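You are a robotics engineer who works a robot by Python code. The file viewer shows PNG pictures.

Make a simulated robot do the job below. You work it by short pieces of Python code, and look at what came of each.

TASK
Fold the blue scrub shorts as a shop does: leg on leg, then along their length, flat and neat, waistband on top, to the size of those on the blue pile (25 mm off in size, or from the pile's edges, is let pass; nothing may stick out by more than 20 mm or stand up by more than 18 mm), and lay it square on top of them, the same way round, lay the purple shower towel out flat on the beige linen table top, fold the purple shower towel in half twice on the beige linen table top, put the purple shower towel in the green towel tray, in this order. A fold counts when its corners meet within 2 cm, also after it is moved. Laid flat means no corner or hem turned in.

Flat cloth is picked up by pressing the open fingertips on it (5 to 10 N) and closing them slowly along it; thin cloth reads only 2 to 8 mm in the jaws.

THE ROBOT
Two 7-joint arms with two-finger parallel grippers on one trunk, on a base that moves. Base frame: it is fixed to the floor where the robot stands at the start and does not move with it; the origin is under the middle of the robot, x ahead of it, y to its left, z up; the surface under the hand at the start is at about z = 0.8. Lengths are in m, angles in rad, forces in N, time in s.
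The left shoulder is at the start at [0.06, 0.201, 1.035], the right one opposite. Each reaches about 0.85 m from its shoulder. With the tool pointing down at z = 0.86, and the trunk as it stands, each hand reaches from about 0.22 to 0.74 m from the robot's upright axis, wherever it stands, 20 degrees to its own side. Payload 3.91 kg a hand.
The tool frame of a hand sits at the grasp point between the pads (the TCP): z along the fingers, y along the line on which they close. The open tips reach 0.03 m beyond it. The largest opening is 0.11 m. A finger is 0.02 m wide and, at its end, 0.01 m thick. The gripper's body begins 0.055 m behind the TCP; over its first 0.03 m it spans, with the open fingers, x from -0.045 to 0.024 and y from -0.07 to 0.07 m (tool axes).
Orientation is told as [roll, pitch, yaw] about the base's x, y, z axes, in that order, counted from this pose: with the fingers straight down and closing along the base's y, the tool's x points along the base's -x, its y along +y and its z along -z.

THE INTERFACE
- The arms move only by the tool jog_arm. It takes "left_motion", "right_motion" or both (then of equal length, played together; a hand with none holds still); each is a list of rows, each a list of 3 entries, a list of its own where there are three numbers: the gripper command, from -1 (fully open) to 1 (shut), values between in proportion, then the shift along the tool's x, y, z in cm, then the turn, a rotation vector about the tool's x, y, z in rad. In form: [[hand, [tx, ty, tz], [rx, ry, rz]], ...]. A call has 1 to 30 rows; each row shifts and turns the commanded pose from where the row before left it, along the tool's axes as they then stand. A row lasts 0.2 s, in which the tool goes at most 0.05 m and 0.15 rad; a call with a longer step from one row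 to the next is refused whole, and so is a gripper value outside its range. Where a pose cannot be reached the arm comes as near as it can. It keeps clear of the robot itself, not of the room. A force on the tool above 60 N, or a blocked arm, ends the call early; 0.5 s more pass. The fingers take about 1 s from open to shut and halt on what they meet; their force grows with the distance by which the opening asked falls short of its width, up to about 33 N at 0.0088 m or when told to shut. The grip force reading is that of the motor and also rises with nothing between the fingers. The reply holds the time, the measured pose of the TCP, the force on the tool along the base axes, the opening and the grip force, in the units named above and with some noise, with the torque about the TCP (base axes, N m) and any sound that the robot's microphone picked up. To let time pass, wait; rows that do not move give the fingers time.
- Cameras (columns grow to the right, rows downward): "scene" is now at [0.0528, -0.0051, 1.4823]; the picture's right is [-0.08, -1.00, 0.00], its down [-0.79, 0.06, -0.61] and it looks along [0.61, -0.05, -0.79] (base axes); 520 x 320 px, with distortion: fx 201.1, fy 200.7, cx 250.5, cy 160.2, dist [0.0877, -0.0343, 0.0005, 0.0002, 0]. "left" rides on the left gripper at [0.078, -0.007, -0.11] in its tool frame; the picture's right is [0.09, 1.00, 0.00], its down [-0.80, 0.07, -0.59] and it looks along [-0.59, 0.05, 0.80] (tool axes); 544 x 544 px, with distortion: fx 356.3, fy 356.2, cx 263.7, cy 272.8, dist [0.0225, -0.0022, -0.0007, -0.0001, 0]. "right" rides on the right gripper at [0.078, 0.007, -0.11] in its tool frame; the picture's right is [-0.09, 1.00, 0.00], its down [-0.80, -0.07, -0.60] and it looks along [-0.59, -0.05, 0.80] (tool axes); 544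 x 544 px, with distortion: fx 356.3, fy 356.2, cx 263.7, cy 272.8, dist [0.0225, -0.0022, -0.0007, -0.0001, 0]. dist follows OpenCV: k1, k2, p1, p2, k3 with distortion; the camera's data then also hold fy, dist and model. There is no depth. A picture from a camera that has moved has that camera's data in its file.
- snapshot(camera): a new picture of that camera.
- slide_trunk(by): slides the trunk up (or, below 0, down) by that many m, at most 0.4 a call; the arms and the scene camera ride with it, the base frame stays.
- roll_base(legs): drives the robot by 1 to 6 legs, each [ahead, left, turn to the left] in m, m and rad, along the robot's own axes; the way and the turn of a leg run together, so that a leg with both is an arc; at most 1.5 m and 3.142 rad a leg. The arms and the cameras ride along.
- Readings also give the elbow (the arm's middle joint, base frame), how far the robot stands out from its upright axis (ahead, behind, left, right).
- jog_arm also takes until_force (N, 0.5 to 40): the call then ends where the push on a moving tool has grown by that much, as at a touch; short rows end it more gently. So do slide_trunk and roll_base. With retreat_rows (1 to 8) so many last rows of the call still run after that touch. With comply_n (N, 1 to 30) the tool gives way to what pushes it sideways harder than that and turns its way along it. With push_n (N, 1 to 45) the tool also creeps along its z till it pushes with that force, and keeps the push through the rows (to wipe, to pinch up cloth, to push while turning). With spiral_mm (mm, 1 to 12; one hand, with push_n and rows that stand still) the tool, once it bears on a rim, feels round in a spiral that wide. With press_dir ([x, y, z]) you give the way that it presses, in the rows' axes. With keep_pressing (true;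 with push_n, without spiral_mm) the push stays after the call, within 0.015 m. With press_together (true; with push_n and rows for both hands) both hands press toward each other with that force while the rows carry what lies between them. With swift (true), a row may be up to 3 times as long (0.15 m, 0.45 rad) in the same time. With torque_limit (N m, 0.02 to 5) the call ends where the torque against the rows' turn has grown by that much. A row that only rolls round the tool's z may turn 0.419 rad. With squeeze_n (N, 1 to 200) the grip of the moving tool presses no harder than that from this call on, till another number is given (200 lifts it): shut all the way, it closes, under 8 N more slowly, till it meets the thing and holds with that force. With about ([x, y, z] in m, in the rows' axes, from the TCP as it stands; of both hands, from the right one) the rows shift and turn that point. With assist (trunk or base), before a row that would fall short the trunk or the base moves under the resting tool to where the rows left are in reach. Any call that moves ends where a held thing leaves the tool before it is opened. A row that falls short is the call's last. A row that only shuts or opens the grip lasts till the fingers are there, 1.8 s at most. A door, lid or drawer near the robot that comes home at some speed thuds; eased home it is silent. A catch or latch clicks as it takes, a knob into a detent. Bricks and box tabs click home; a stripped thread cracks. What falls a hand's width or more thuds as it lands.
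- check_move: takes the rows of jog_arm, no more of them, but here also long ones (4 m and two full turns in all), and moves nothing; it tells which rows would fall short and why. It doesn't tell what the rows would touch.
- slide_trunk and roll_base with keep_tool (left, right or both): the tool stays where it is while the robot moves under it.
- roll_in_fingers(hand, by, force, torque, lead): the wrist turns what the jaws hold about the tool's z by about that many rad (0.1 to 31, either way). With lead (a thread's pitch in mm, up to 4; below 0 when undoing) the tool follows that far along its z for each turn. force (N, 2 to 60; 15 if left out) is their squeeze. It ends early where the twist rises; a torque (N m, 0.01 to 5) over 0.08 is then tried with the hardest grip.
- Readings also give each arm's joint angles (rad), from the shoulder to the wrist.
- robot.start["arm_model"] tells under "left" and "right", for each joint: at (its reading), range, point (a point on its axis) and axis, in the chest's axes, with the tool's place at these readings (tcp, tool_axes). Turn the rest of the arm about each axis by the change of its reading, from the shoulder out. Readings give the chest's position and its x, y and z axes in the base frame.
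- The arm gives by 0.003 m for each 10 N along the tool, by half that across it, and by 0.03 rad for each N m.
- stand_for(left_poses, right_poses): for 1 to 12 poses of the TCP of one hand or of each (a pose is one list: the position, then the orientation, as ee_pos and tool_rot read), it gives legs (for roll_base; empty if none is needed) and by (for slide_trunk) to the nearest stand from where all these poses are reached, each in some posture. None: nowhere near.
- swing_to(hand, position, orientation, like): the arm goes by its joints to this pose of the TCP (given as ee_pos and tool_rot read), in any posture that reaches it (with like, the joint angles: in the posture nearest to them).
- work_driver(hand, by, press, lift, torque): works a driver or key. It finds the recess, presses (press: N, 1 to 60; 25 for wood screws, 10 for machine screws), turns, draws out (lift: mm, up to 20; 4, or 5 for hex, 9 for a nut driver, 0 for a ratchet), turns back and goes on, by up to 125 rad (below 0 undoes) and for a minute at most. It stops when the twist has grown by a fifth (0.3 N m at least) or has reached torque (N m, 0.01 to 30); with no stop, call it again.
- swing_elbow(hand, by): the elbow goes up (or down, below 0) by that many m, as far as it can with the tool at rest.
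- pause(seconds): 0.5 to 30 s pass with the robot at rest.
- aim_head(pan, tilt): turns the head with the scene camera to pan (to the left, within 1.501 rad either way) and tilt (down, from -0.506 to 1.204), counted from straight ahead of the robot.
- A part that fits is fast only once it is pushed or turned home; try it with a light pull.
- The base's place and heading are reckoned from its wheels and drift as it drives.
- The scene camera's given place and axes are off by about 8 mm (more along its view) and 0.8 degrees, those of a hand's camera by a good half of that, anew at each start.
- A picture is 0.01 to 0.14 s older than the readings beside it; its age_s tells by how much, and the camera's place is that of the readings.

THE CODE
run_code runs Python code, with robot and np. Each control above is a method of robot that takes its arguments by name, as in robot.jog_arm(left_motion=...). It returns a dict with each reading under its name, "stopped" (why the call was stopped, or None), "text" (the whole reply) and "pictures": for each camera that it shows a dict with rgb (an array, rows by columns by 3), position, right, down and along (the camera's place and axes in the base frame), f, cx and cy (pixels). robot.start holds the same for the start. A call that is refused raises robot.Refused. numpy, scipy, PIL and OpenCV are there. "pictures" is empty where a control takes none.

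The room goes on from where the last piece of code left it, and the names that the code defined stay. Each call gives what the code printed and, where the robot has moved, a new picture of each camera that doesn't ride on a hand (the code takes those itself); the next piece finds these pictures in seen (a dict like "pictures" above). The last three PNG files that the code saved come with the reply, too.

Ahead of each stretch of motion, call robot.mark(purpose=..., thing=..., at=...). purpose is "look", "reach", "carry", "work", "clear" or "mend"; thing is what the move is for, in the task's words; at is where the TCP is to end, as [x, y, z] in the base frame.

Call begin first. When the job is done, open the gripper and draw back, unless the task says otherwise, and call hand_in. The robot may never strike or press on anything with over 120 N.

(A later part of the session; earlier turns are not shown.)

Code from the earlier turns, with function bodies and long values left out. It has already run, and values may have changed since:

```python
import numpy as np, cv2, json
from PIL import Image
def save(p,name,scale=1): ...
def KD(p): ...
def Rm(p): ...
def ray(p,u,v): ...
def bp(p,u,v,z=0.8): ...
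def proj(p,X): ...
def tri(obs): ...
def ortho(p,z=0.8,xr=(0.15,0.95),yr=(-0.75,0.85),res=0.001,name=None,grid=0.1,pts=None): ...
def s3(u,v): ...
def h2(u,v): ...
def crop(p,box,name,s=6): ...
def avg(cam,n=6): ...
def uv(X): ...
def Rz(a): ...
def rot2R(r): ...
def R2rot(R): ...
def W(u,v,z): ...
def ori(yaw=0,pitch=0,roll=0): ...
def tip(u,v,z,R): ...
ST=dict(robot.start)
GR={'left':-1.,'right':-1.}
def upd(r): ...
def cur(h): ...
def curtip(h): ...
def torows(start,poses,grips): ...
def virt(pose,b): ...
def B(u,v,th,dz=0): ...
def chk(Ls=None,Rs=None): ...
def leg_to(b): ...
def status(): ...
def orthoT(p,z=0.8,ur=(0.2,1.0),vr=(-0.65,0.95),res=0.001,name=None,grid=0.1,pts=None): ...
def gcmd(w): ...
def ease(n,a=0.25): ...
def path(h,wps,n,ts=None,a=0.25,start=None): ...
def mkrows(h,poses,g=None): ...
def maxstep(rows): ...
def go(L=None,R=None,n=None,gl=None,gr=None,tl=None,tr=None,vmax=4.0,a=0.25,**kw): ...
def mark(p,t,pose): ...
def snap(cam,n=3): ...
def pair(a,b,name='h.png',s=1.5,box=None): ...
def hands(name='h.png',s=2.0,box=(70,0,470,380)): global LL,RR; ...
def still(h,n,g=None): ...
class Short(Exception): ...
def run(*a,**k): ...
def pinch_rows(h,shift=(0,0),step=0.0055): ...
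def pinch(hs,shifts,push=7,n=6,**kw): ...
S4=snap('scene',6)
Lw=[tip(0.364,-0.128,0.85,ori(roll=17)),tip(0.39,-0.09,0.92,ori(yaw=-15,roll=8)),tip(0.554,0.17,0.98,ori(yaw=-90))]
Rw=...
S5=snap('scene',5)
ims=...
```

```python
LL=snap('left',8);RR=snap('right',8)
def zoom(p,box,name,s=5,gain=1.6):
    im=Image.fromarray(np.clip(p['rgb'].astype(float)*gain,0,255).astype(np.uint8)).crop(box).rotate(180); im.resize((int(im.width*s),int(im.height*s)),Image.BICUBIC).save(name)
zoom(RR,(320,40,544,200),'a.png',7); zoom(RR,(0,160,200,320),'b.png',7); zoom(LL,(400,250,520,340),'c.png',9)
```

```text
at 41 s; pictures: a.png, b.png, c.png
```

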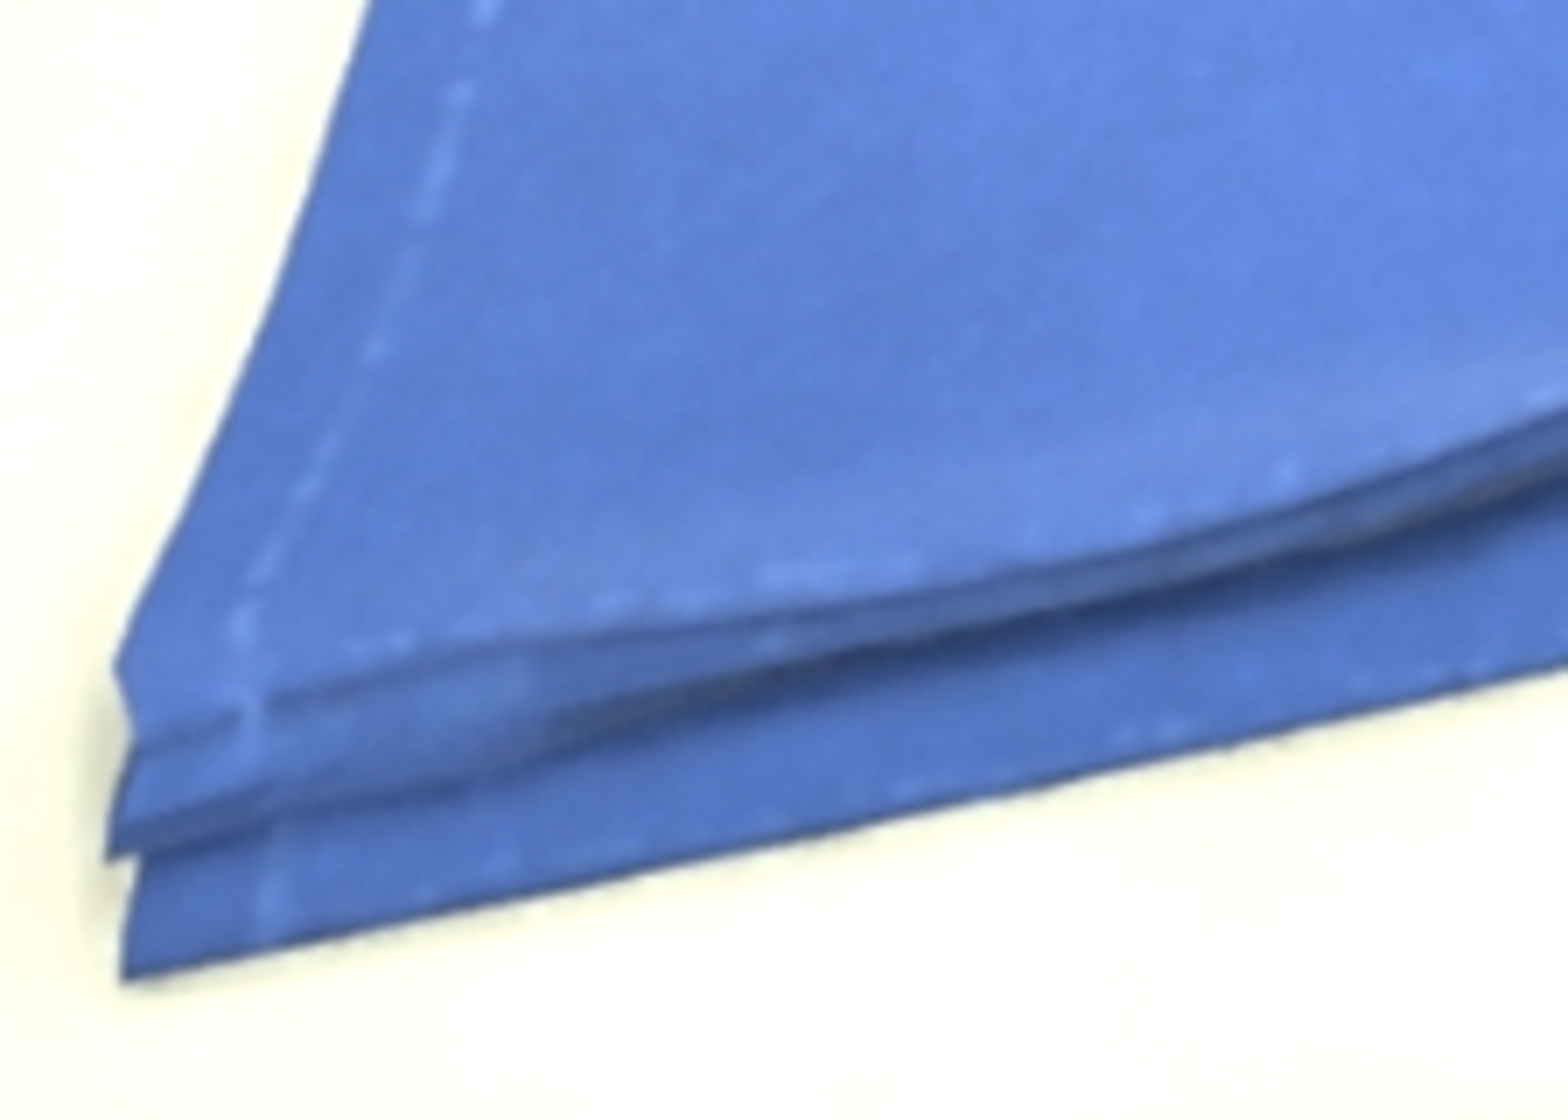

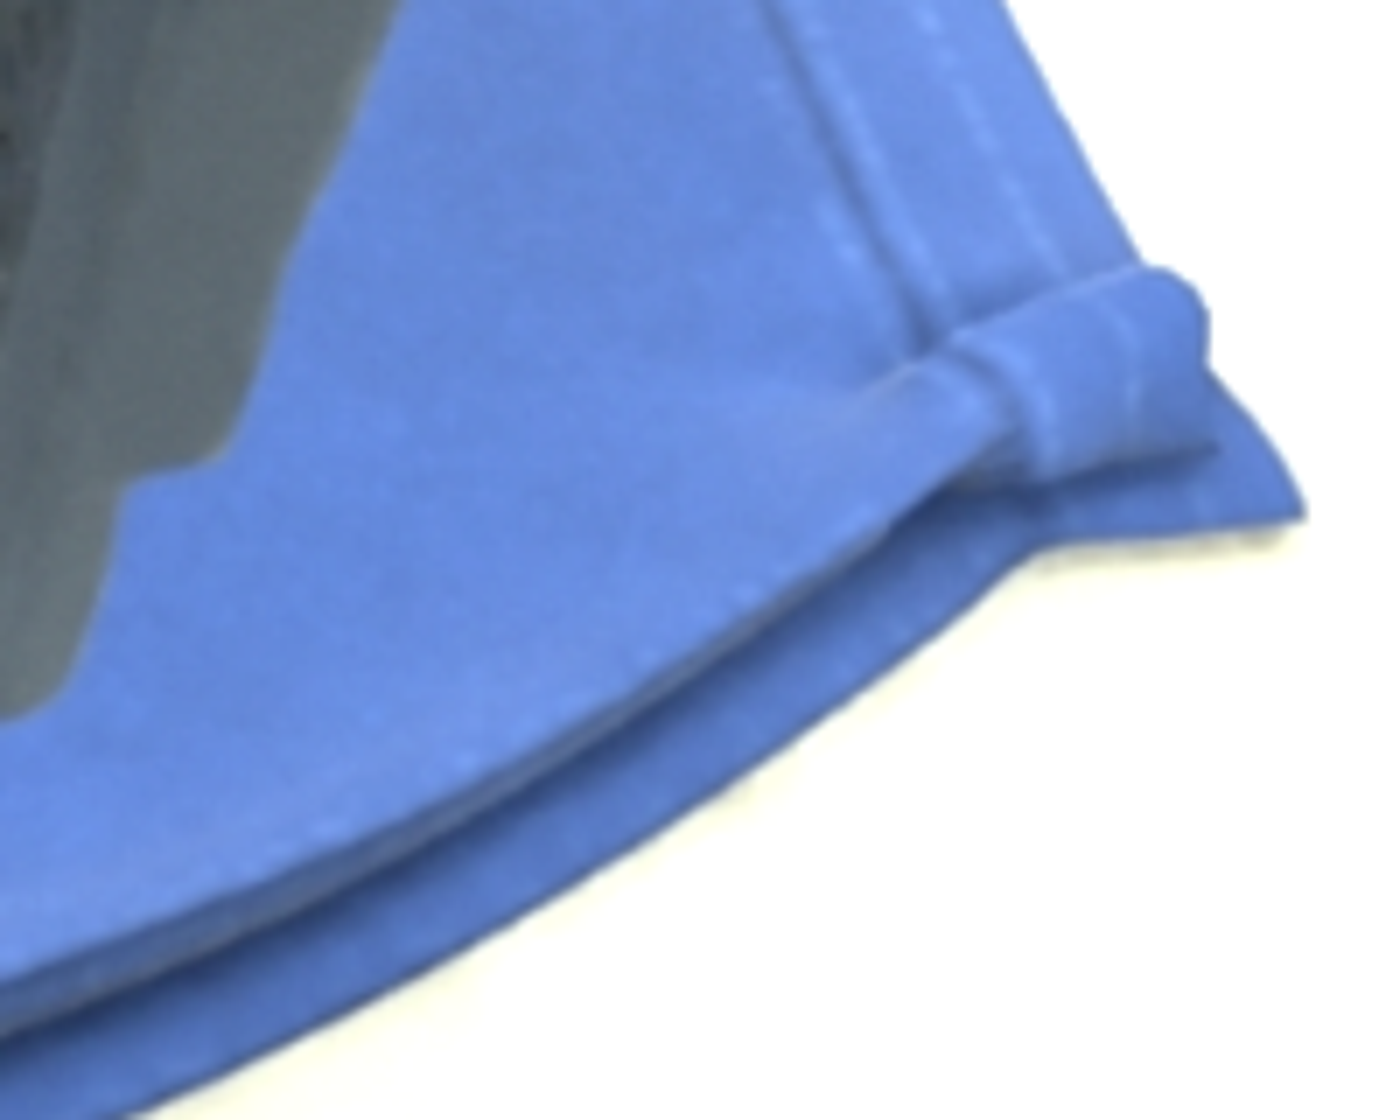

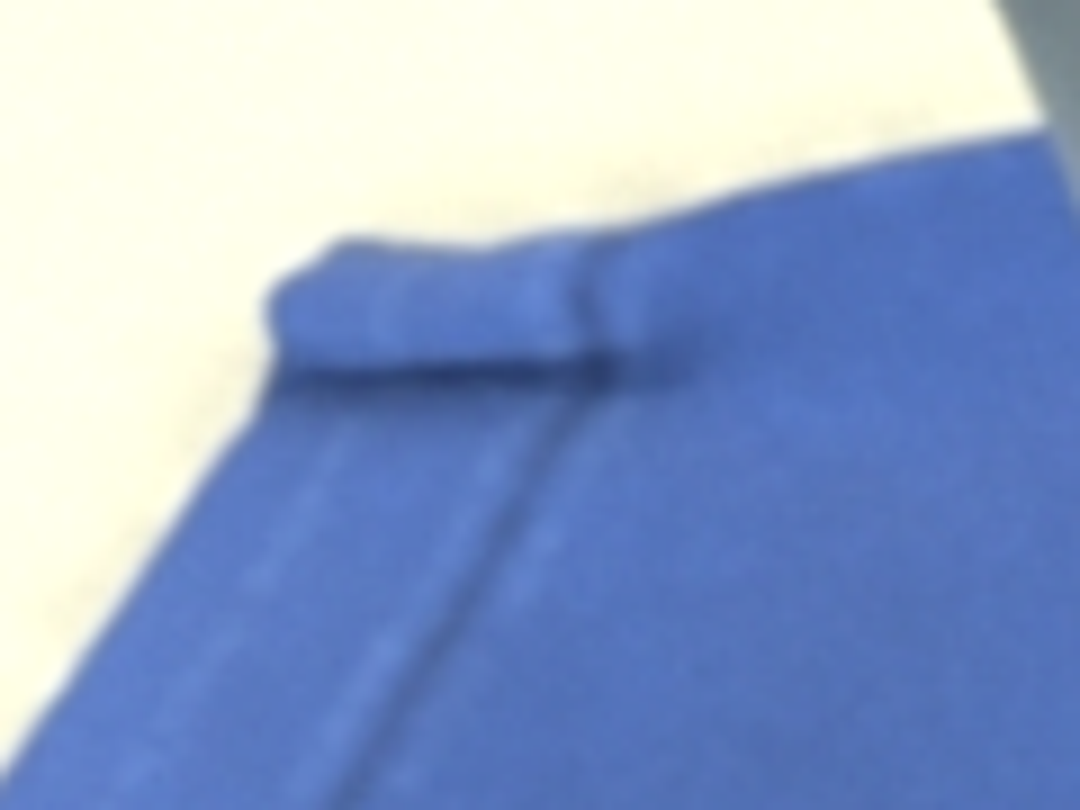

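```python
oL=ori(yaw=-90); oR=ori(yaw=90)
Lw=[tip(0.55,0.170,0.86,oL),tip(0.55,0.165,0.832,oL),tip(0.55,0.153,0.812,oL)]
Rw=[tip(0.55,-0.07,0.88,oR),tip(0.55,-0.058,0.845,oR),tip(0.55,-0.056,0.822,oR)]
mark('reach','blue scrub shorts',Lw[-1])
r=go(Lw,Rw,n=11,tl=[.62,.82,1],tr=[.62,.82,1],gl=gcmd(0.06),gr=gcmd(0.06)); status()
r=upd(robot.jog_arm(left_motion=still('left',6),push_n=7,keep_pressing=True)); status()
hands(s=1.5,box=(0,0,544,400))
S5=snap('scene',4); crop(S5,(100,70,390,280),'a.png',5)
```

```text
t 43.6 stopped None base uv [ 0.032 -0.146] th 14.1
left tip [0.55  0.152 0.812] rot [0.002, -0.004, -1.705] F [0.0, 0.7, 0.3] gap 0.0598 g 0.0 q [0.216, 1.007, 0.513, 1.318, -0.892, 1.117, -1.227]
right tip [ 0.551 -0.056  0.822] rot [-0.003, -0.002, 1.435] F [0.0, 0.2, 0.2] gap 0.0604 g 0.1 q [-0.143, 0.983, 0.304, 1.433, -0.712, 1.0, -0.522]
t 45.2 stopped None base uv [ 0.032 -0.146] th 14.1
left tip [0.551 0.152 0.805] rot [0.01, -0.002, -1.703] F [-0.9, 0.6, 8.2] gap 0.0596 g 0.0 q [0.218, 1.018, 0.506, 1.321, -0.902, 1.096, -1.22]
right tip [ 0.551 -0.056  0.822] rot [-0.003, -0.002, 1.435] F [-0.2, 0.0, 0.3] gap 0.0604 g 0.0 q [-0.143, 0.984, 0.304, 1.431, -0.712, 1.002, -0.524]
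at 45 s; pictures: scene, h.png, a.png
```

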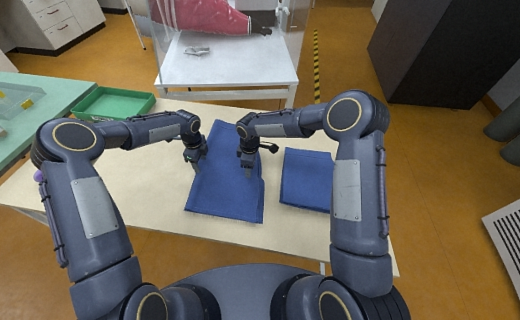

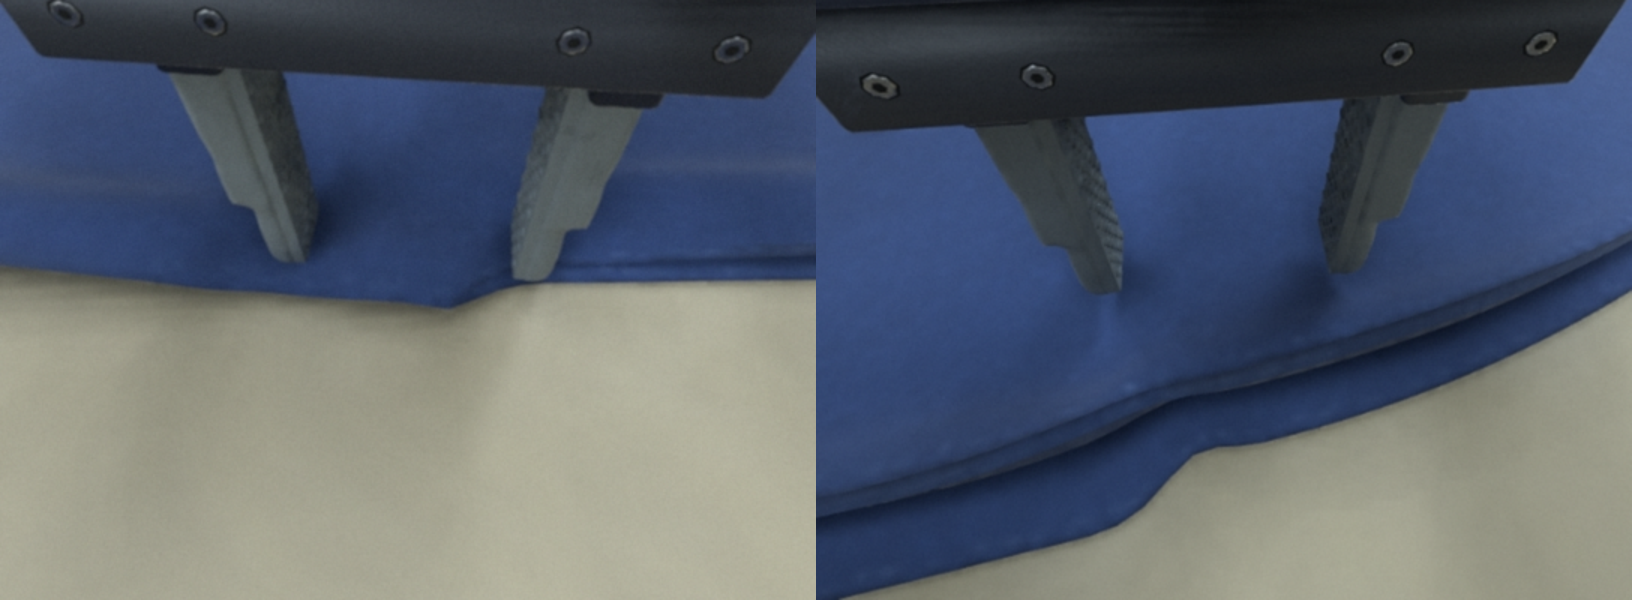

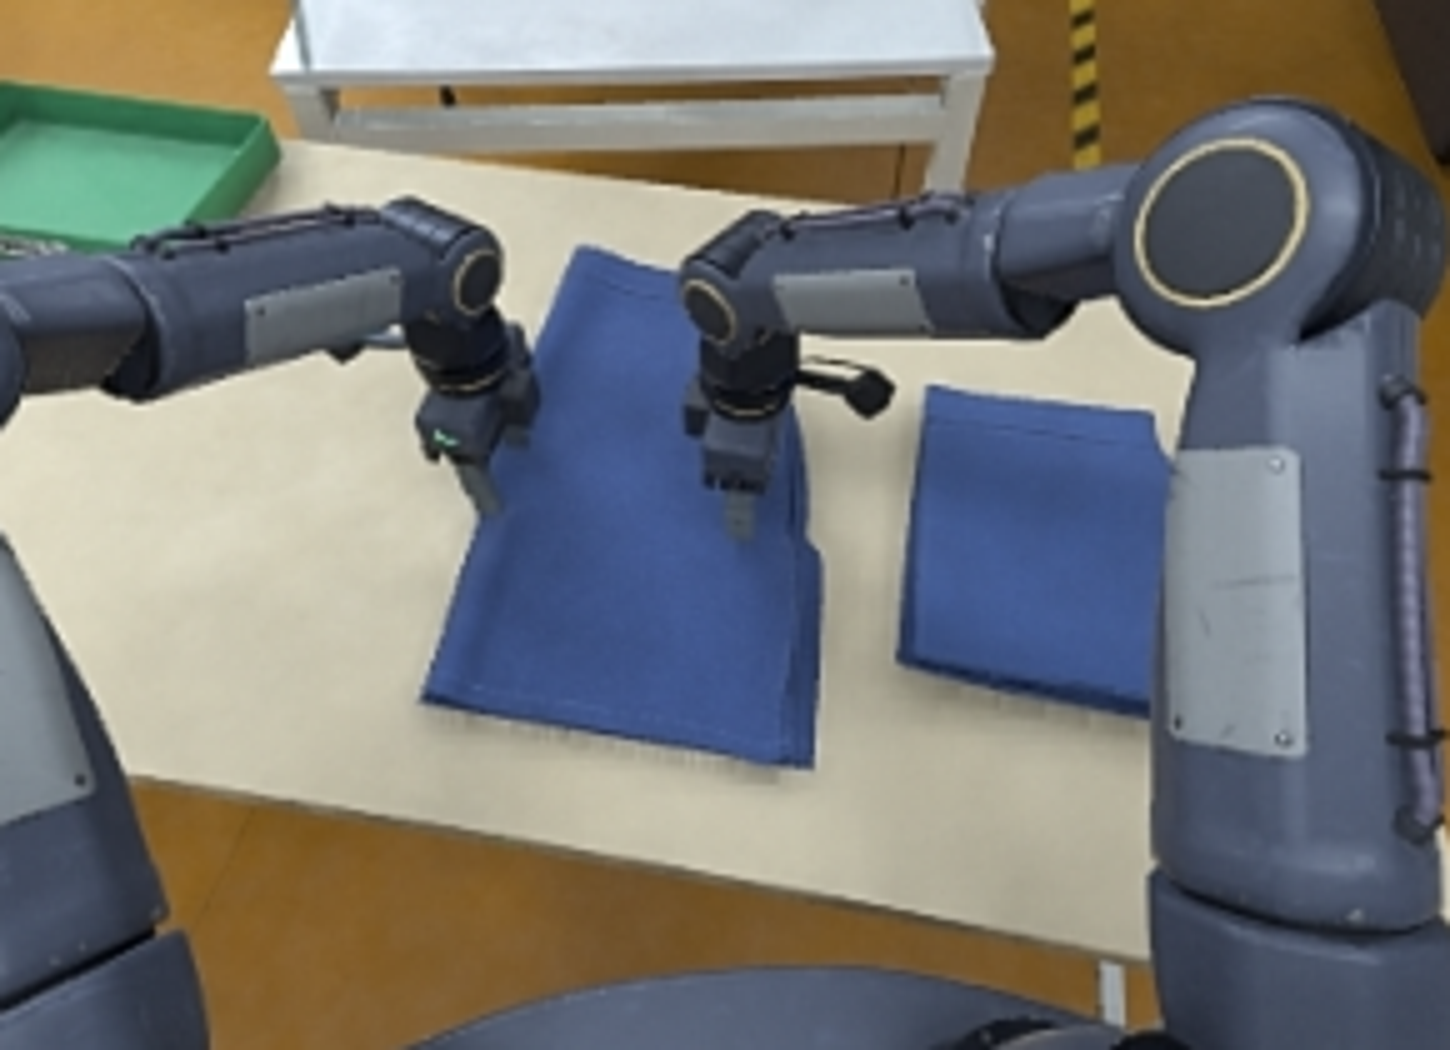

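```python
mark('work','blue scrub shorts',tip(0.55,-0.083,0.807,oR))
ps=path('right',[tip(0.55,-0.058,0.809,oR)],3,a=0); ps+=path('right',[tip(0.55,-0.083,0.809,oR)],7,a=0.15,start=ps[-1])
r=run(None,ps,push_n=2.5); status()
hands(s=1.5,box=(0,0,544,400))
S5=snap('scene',4); crop(S5,(100,70,390,280),'a.png',5)
```

```text
t 47.5 stopped None base uv [ 0.032 -0.146] th 14.1
left tip [0.551 0.152 0.805] rot [0.009, -0.003, -1.703] F [-1.5, -0.1, 6.9] gap 0.0595 g 0.2 q [0.218, 1.019, 0.508, 1.318, -0.899, 1.098, -1.223]
right tip [ 0.55  -0.082  0.805] rot [-0.002, -0.002, 1.442] F [0.1, 2.3, 2.5] gap 0.0595 g 0.1 q [-0.094, 0.967, 0.284, 1.501, -0.731, 0.937, -0.545]
at 48 s; pictures: scene, h.png, a.png
```

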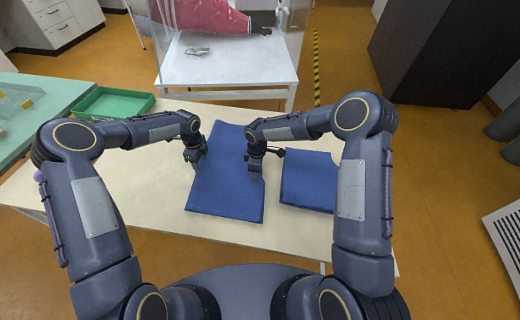

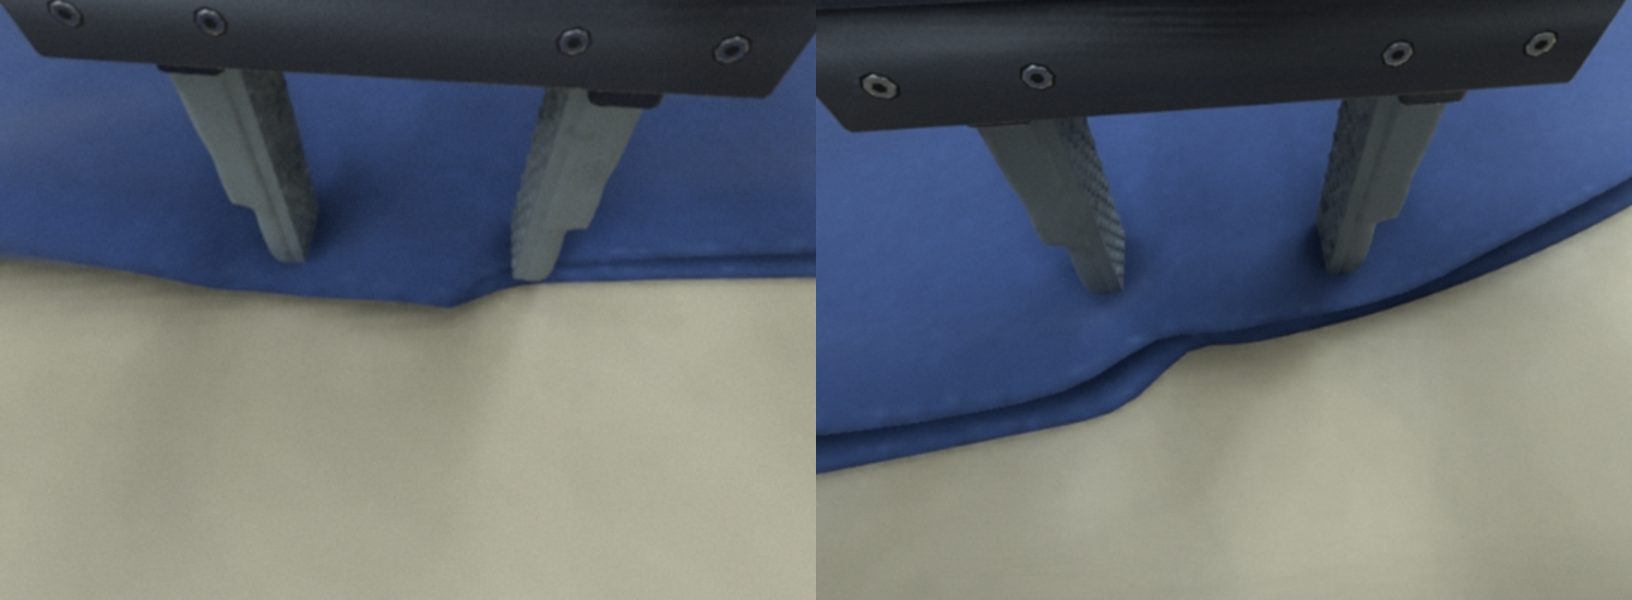

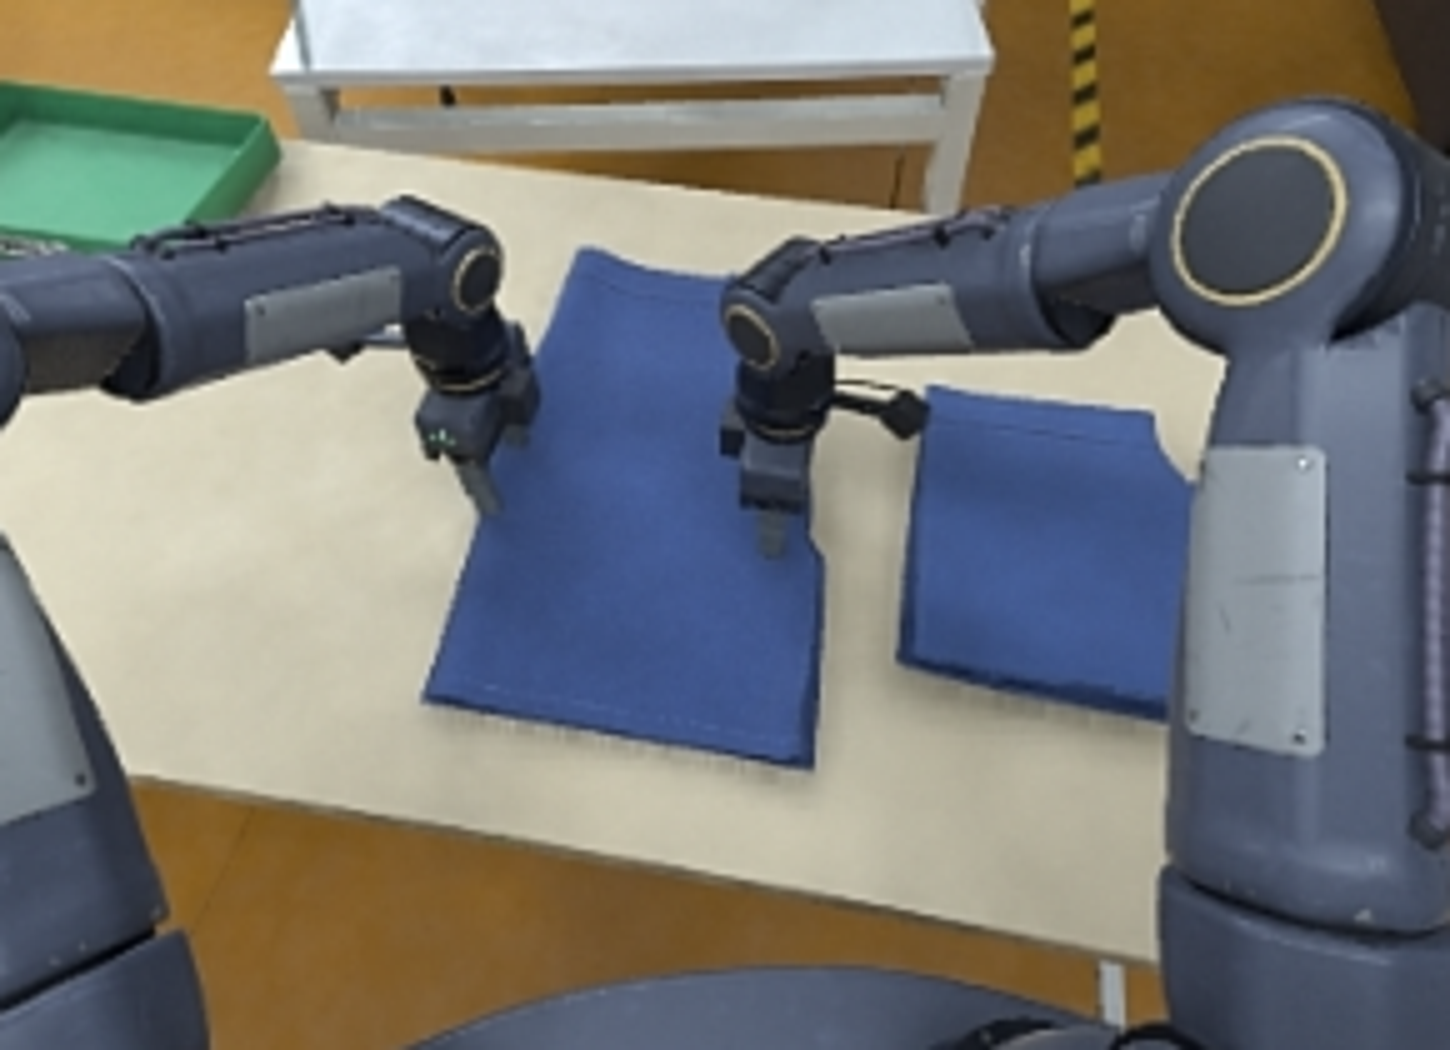

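```python
def pinch(hs,shifts,push=7,n=6,pre=0,post=3,**kw):
    m={}
    for h,s in zip(hs,shifts):
        w0=ST[h+'_finger_gap']; p,R=cur(h); d=W(s[0],s[1],0)
        ws=list(np.linspace(w0,0.016,n+1)[1:])+[0]*post
        fr=[0]*pre+[0]+[(w0-w)/w0 for w in ws[:-1]]
        m[h+'_motion']=torows((p,R),[(p+d*f,R) for f in fr],[GR[h]]*pre+[gcmd(w) for w in ws]); GR[h]=1.
    return upd(robot.jog_arm(**m,push_n=push,**kw))
mark('work','blue scrub shorts',cur('right')[0])
r=pinch(['left','right'],[(0,-0.001),(0,0.001)],push=8,n=6,pre=4); status()
hands(s=2)
S5=snap('scene',4); crop(S5,(100,70,390,280),'a.png',5)
```

```text
t 52.4 stopped None base uv [ 0.032 -0.146] th 14.1
left tip [0.552 0.151 0.806] rot [0.003, 0.002, -1.707] F [0.5, 0.4, 7.8] gap 0.008 g 27.2 q [0.209, 1.023, 0.503, 1.311, -0.897, 1.107, -1.225]
right tip [ 0.55  -0.082  0.805] rot [-0.003, -0.003, 1.442] F [-0.4, 0.1, 8.9] gap 0.0078 g 29.1 q [-0.096, 0.969, 0.283, 1.499, -0.731, 0.935, -0.543]
at 52 s; pictures: scene, h.png, a.png
```

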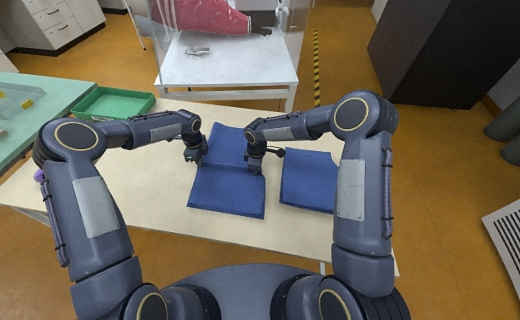

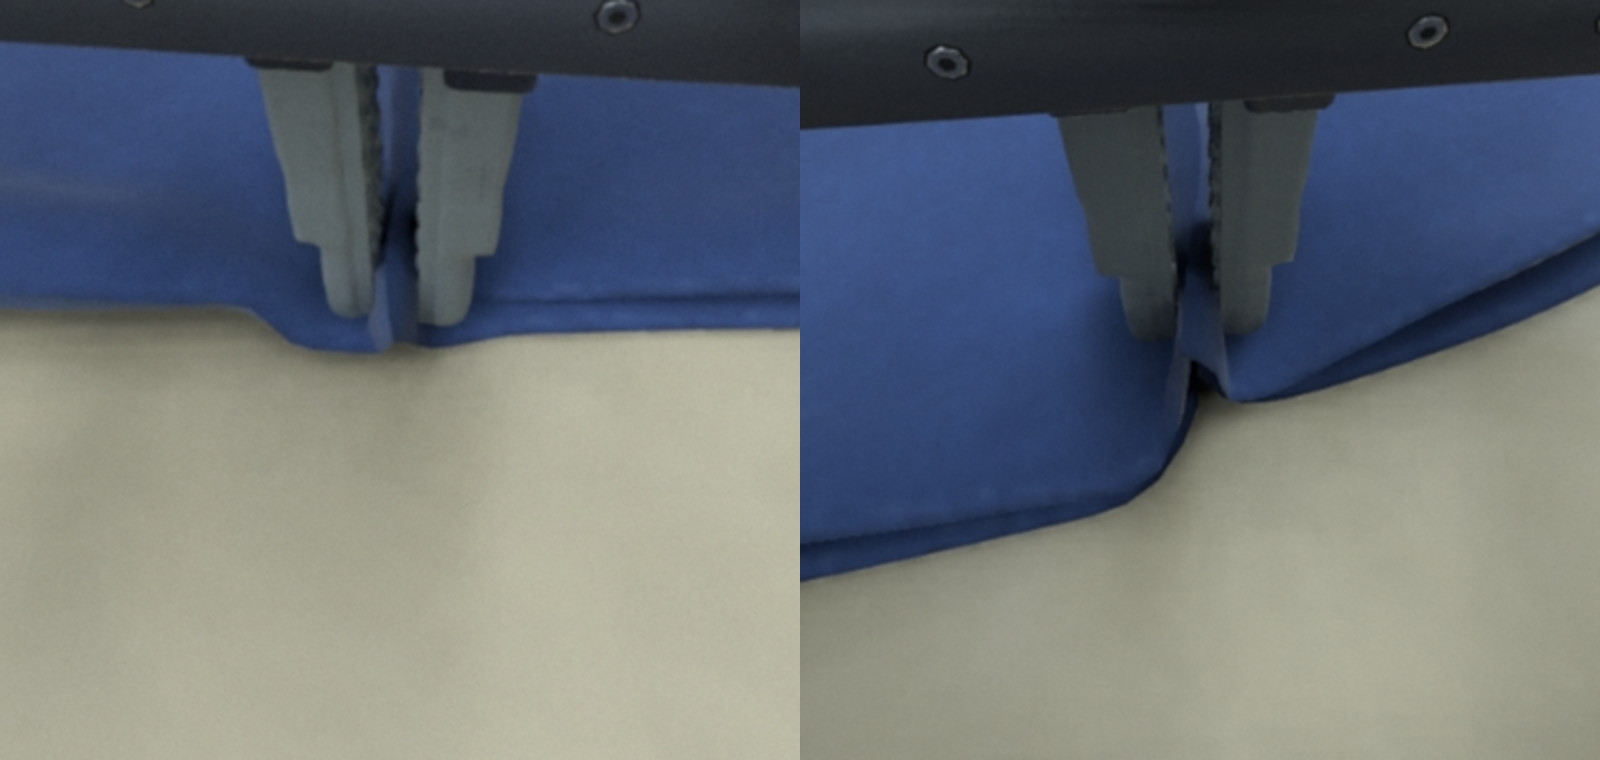

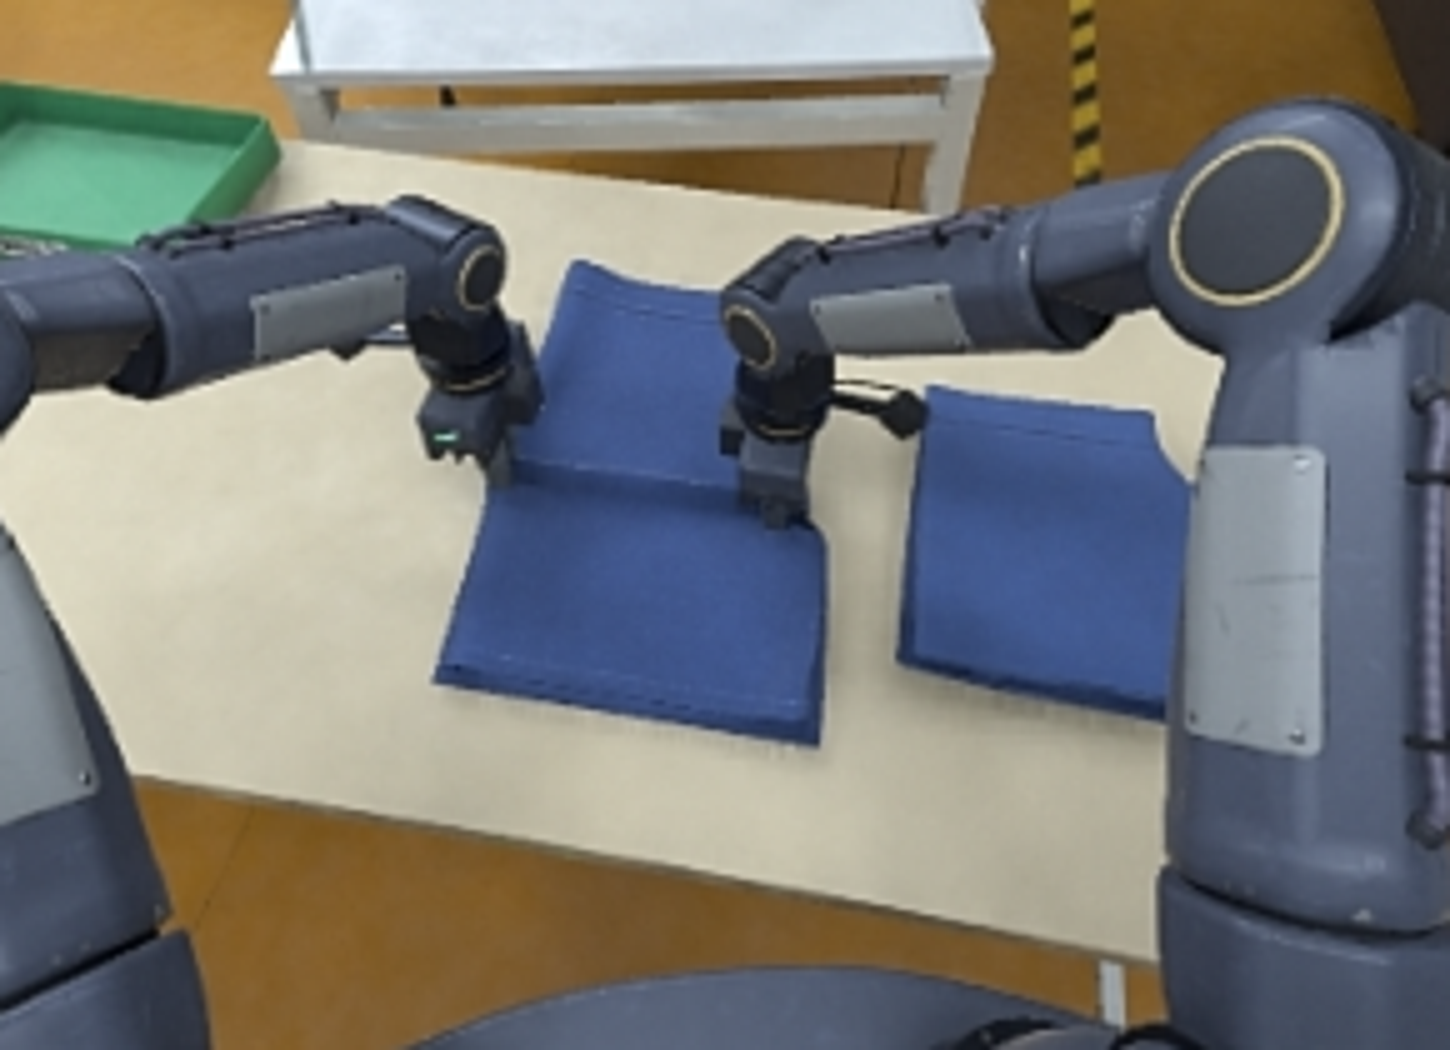

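```python
S5=snap('scene',8)
orthoT(S5,0.806,(0.3,0.87),(-0.2,0.25),0.0005,'a.png',0.05)
RR=snap('right',6); LL=snap('left',6)
zoom(RR,(200,120,340,300),'b.png',7,1.8); zoom(LL,(200,150,340,300),'c.png',7,1.8)
```

```text
at 52 s; pictures: a.png, b.png, c.png
```

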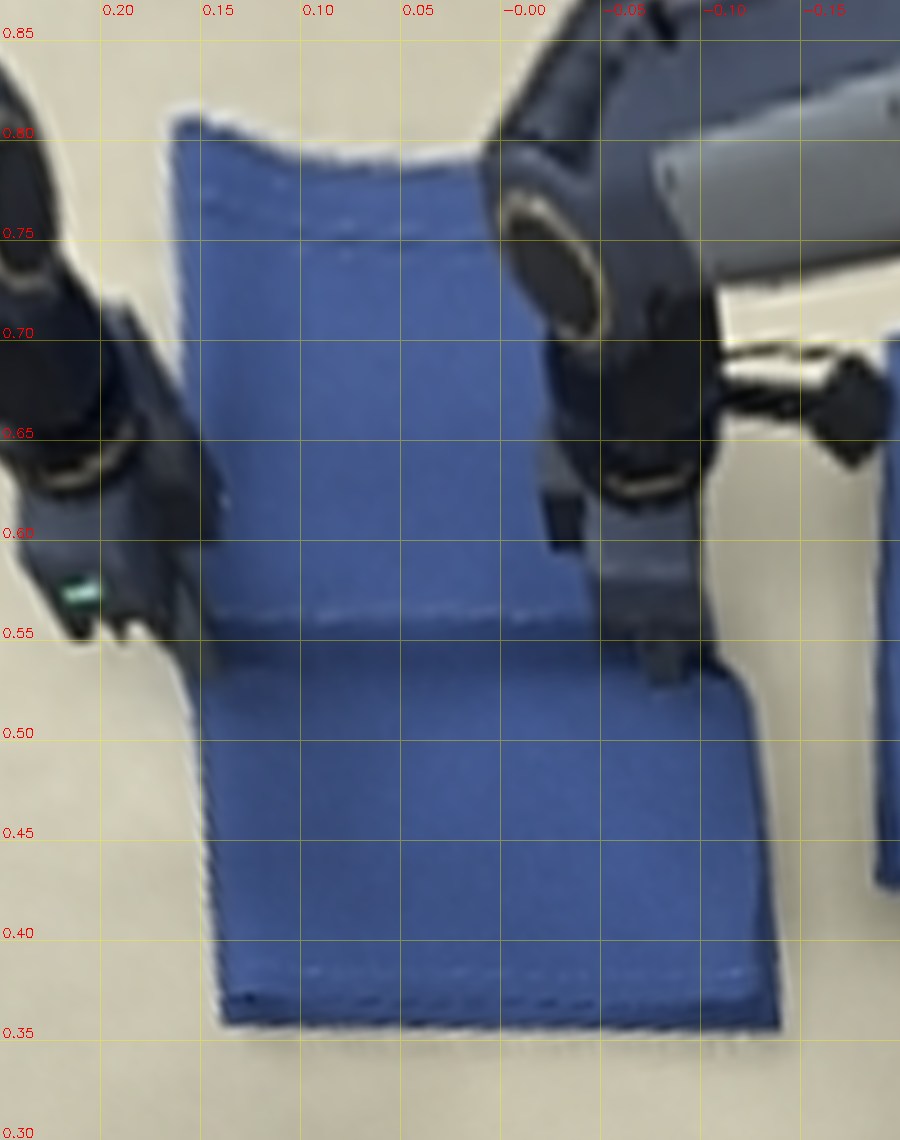

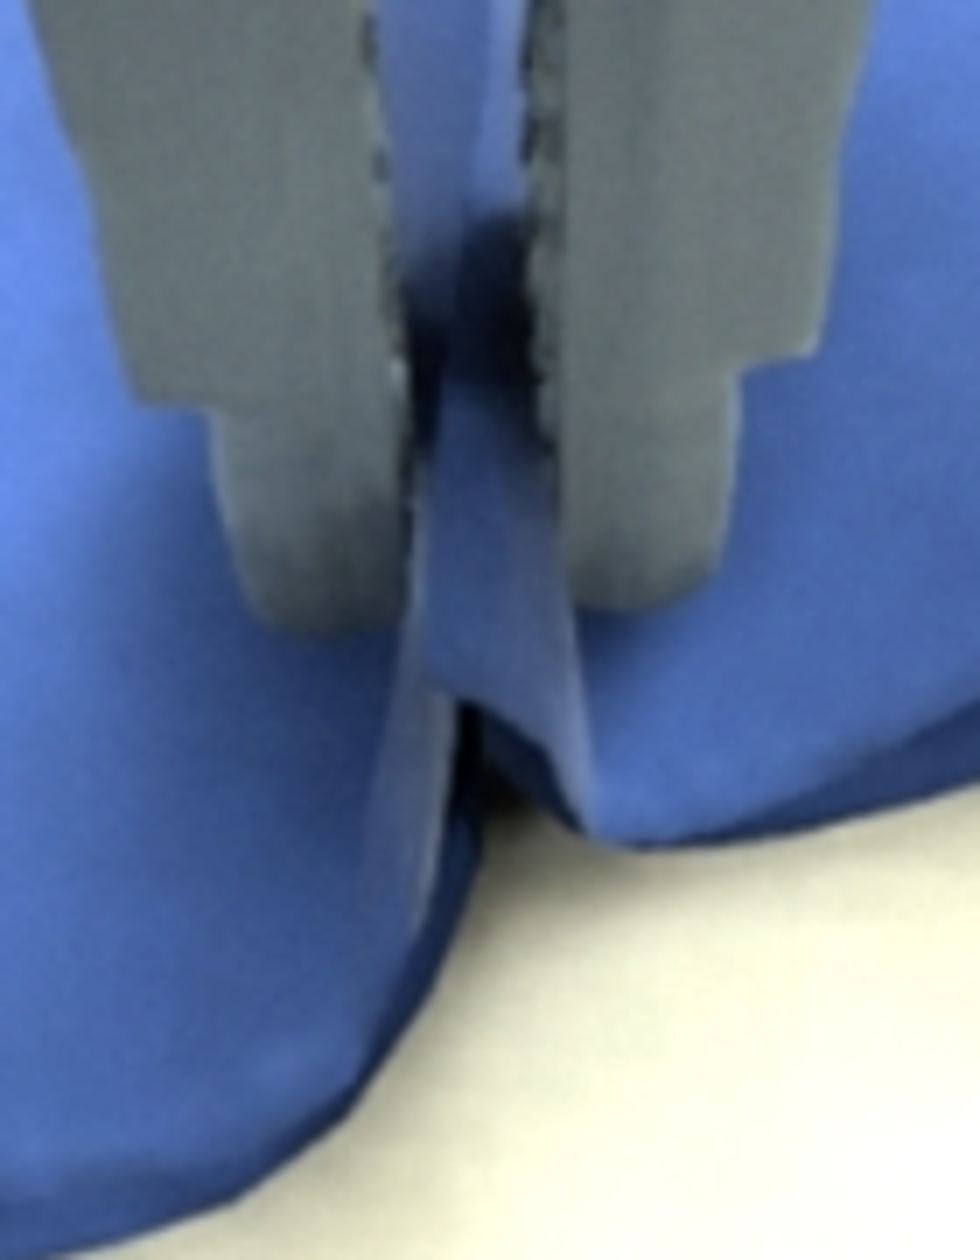

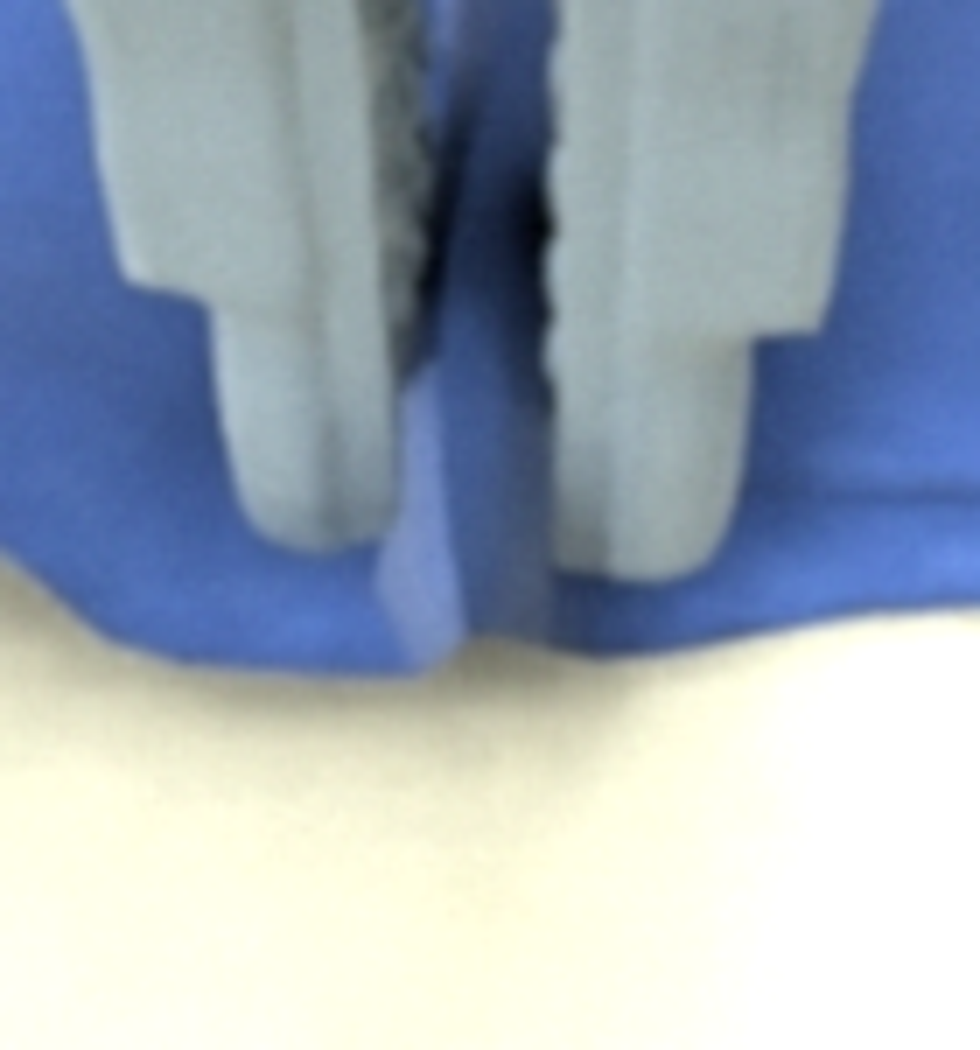

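```python
Lw=[tip(0.552,0.151,0.90,oL)]; Rw=[tip(0.55,-0.082,0.90,oR)]
mark('carry','blue scrub shorts',tip(0.552,0.151,1.10,oL))
r=go(Lw,Rw,n=7); status()
hands(s=1.5,box=(0,0,544,400))
S5=snap('scene',4); crop(S5,(100,70,390,280),'a.png',5)
```

```text
t 54.2 stopped None base uv [ 0.032 -0.146] th 14.1
left tip [0.551 0.151 0.896] rot [-0.002, -0.002, -1.707] F [-0.1, -0.5, -1.1] gap 0.0078 g 26.8 q [0.171, 0.883, 0.553, 1.267, -0.801, 1.281, -1.278]
right tip [ 0.55  -0.081  0.897] rot [0.005, 0.007, 1.442] F [0.0, 0.9, -0.6] gap 0.0077 g 28.9 q [-0.133, 0.82, 0.34, 1.443, -0.635, 1.148, -0.602]
at 54 s; pictures: scene, h.png, a.png
```

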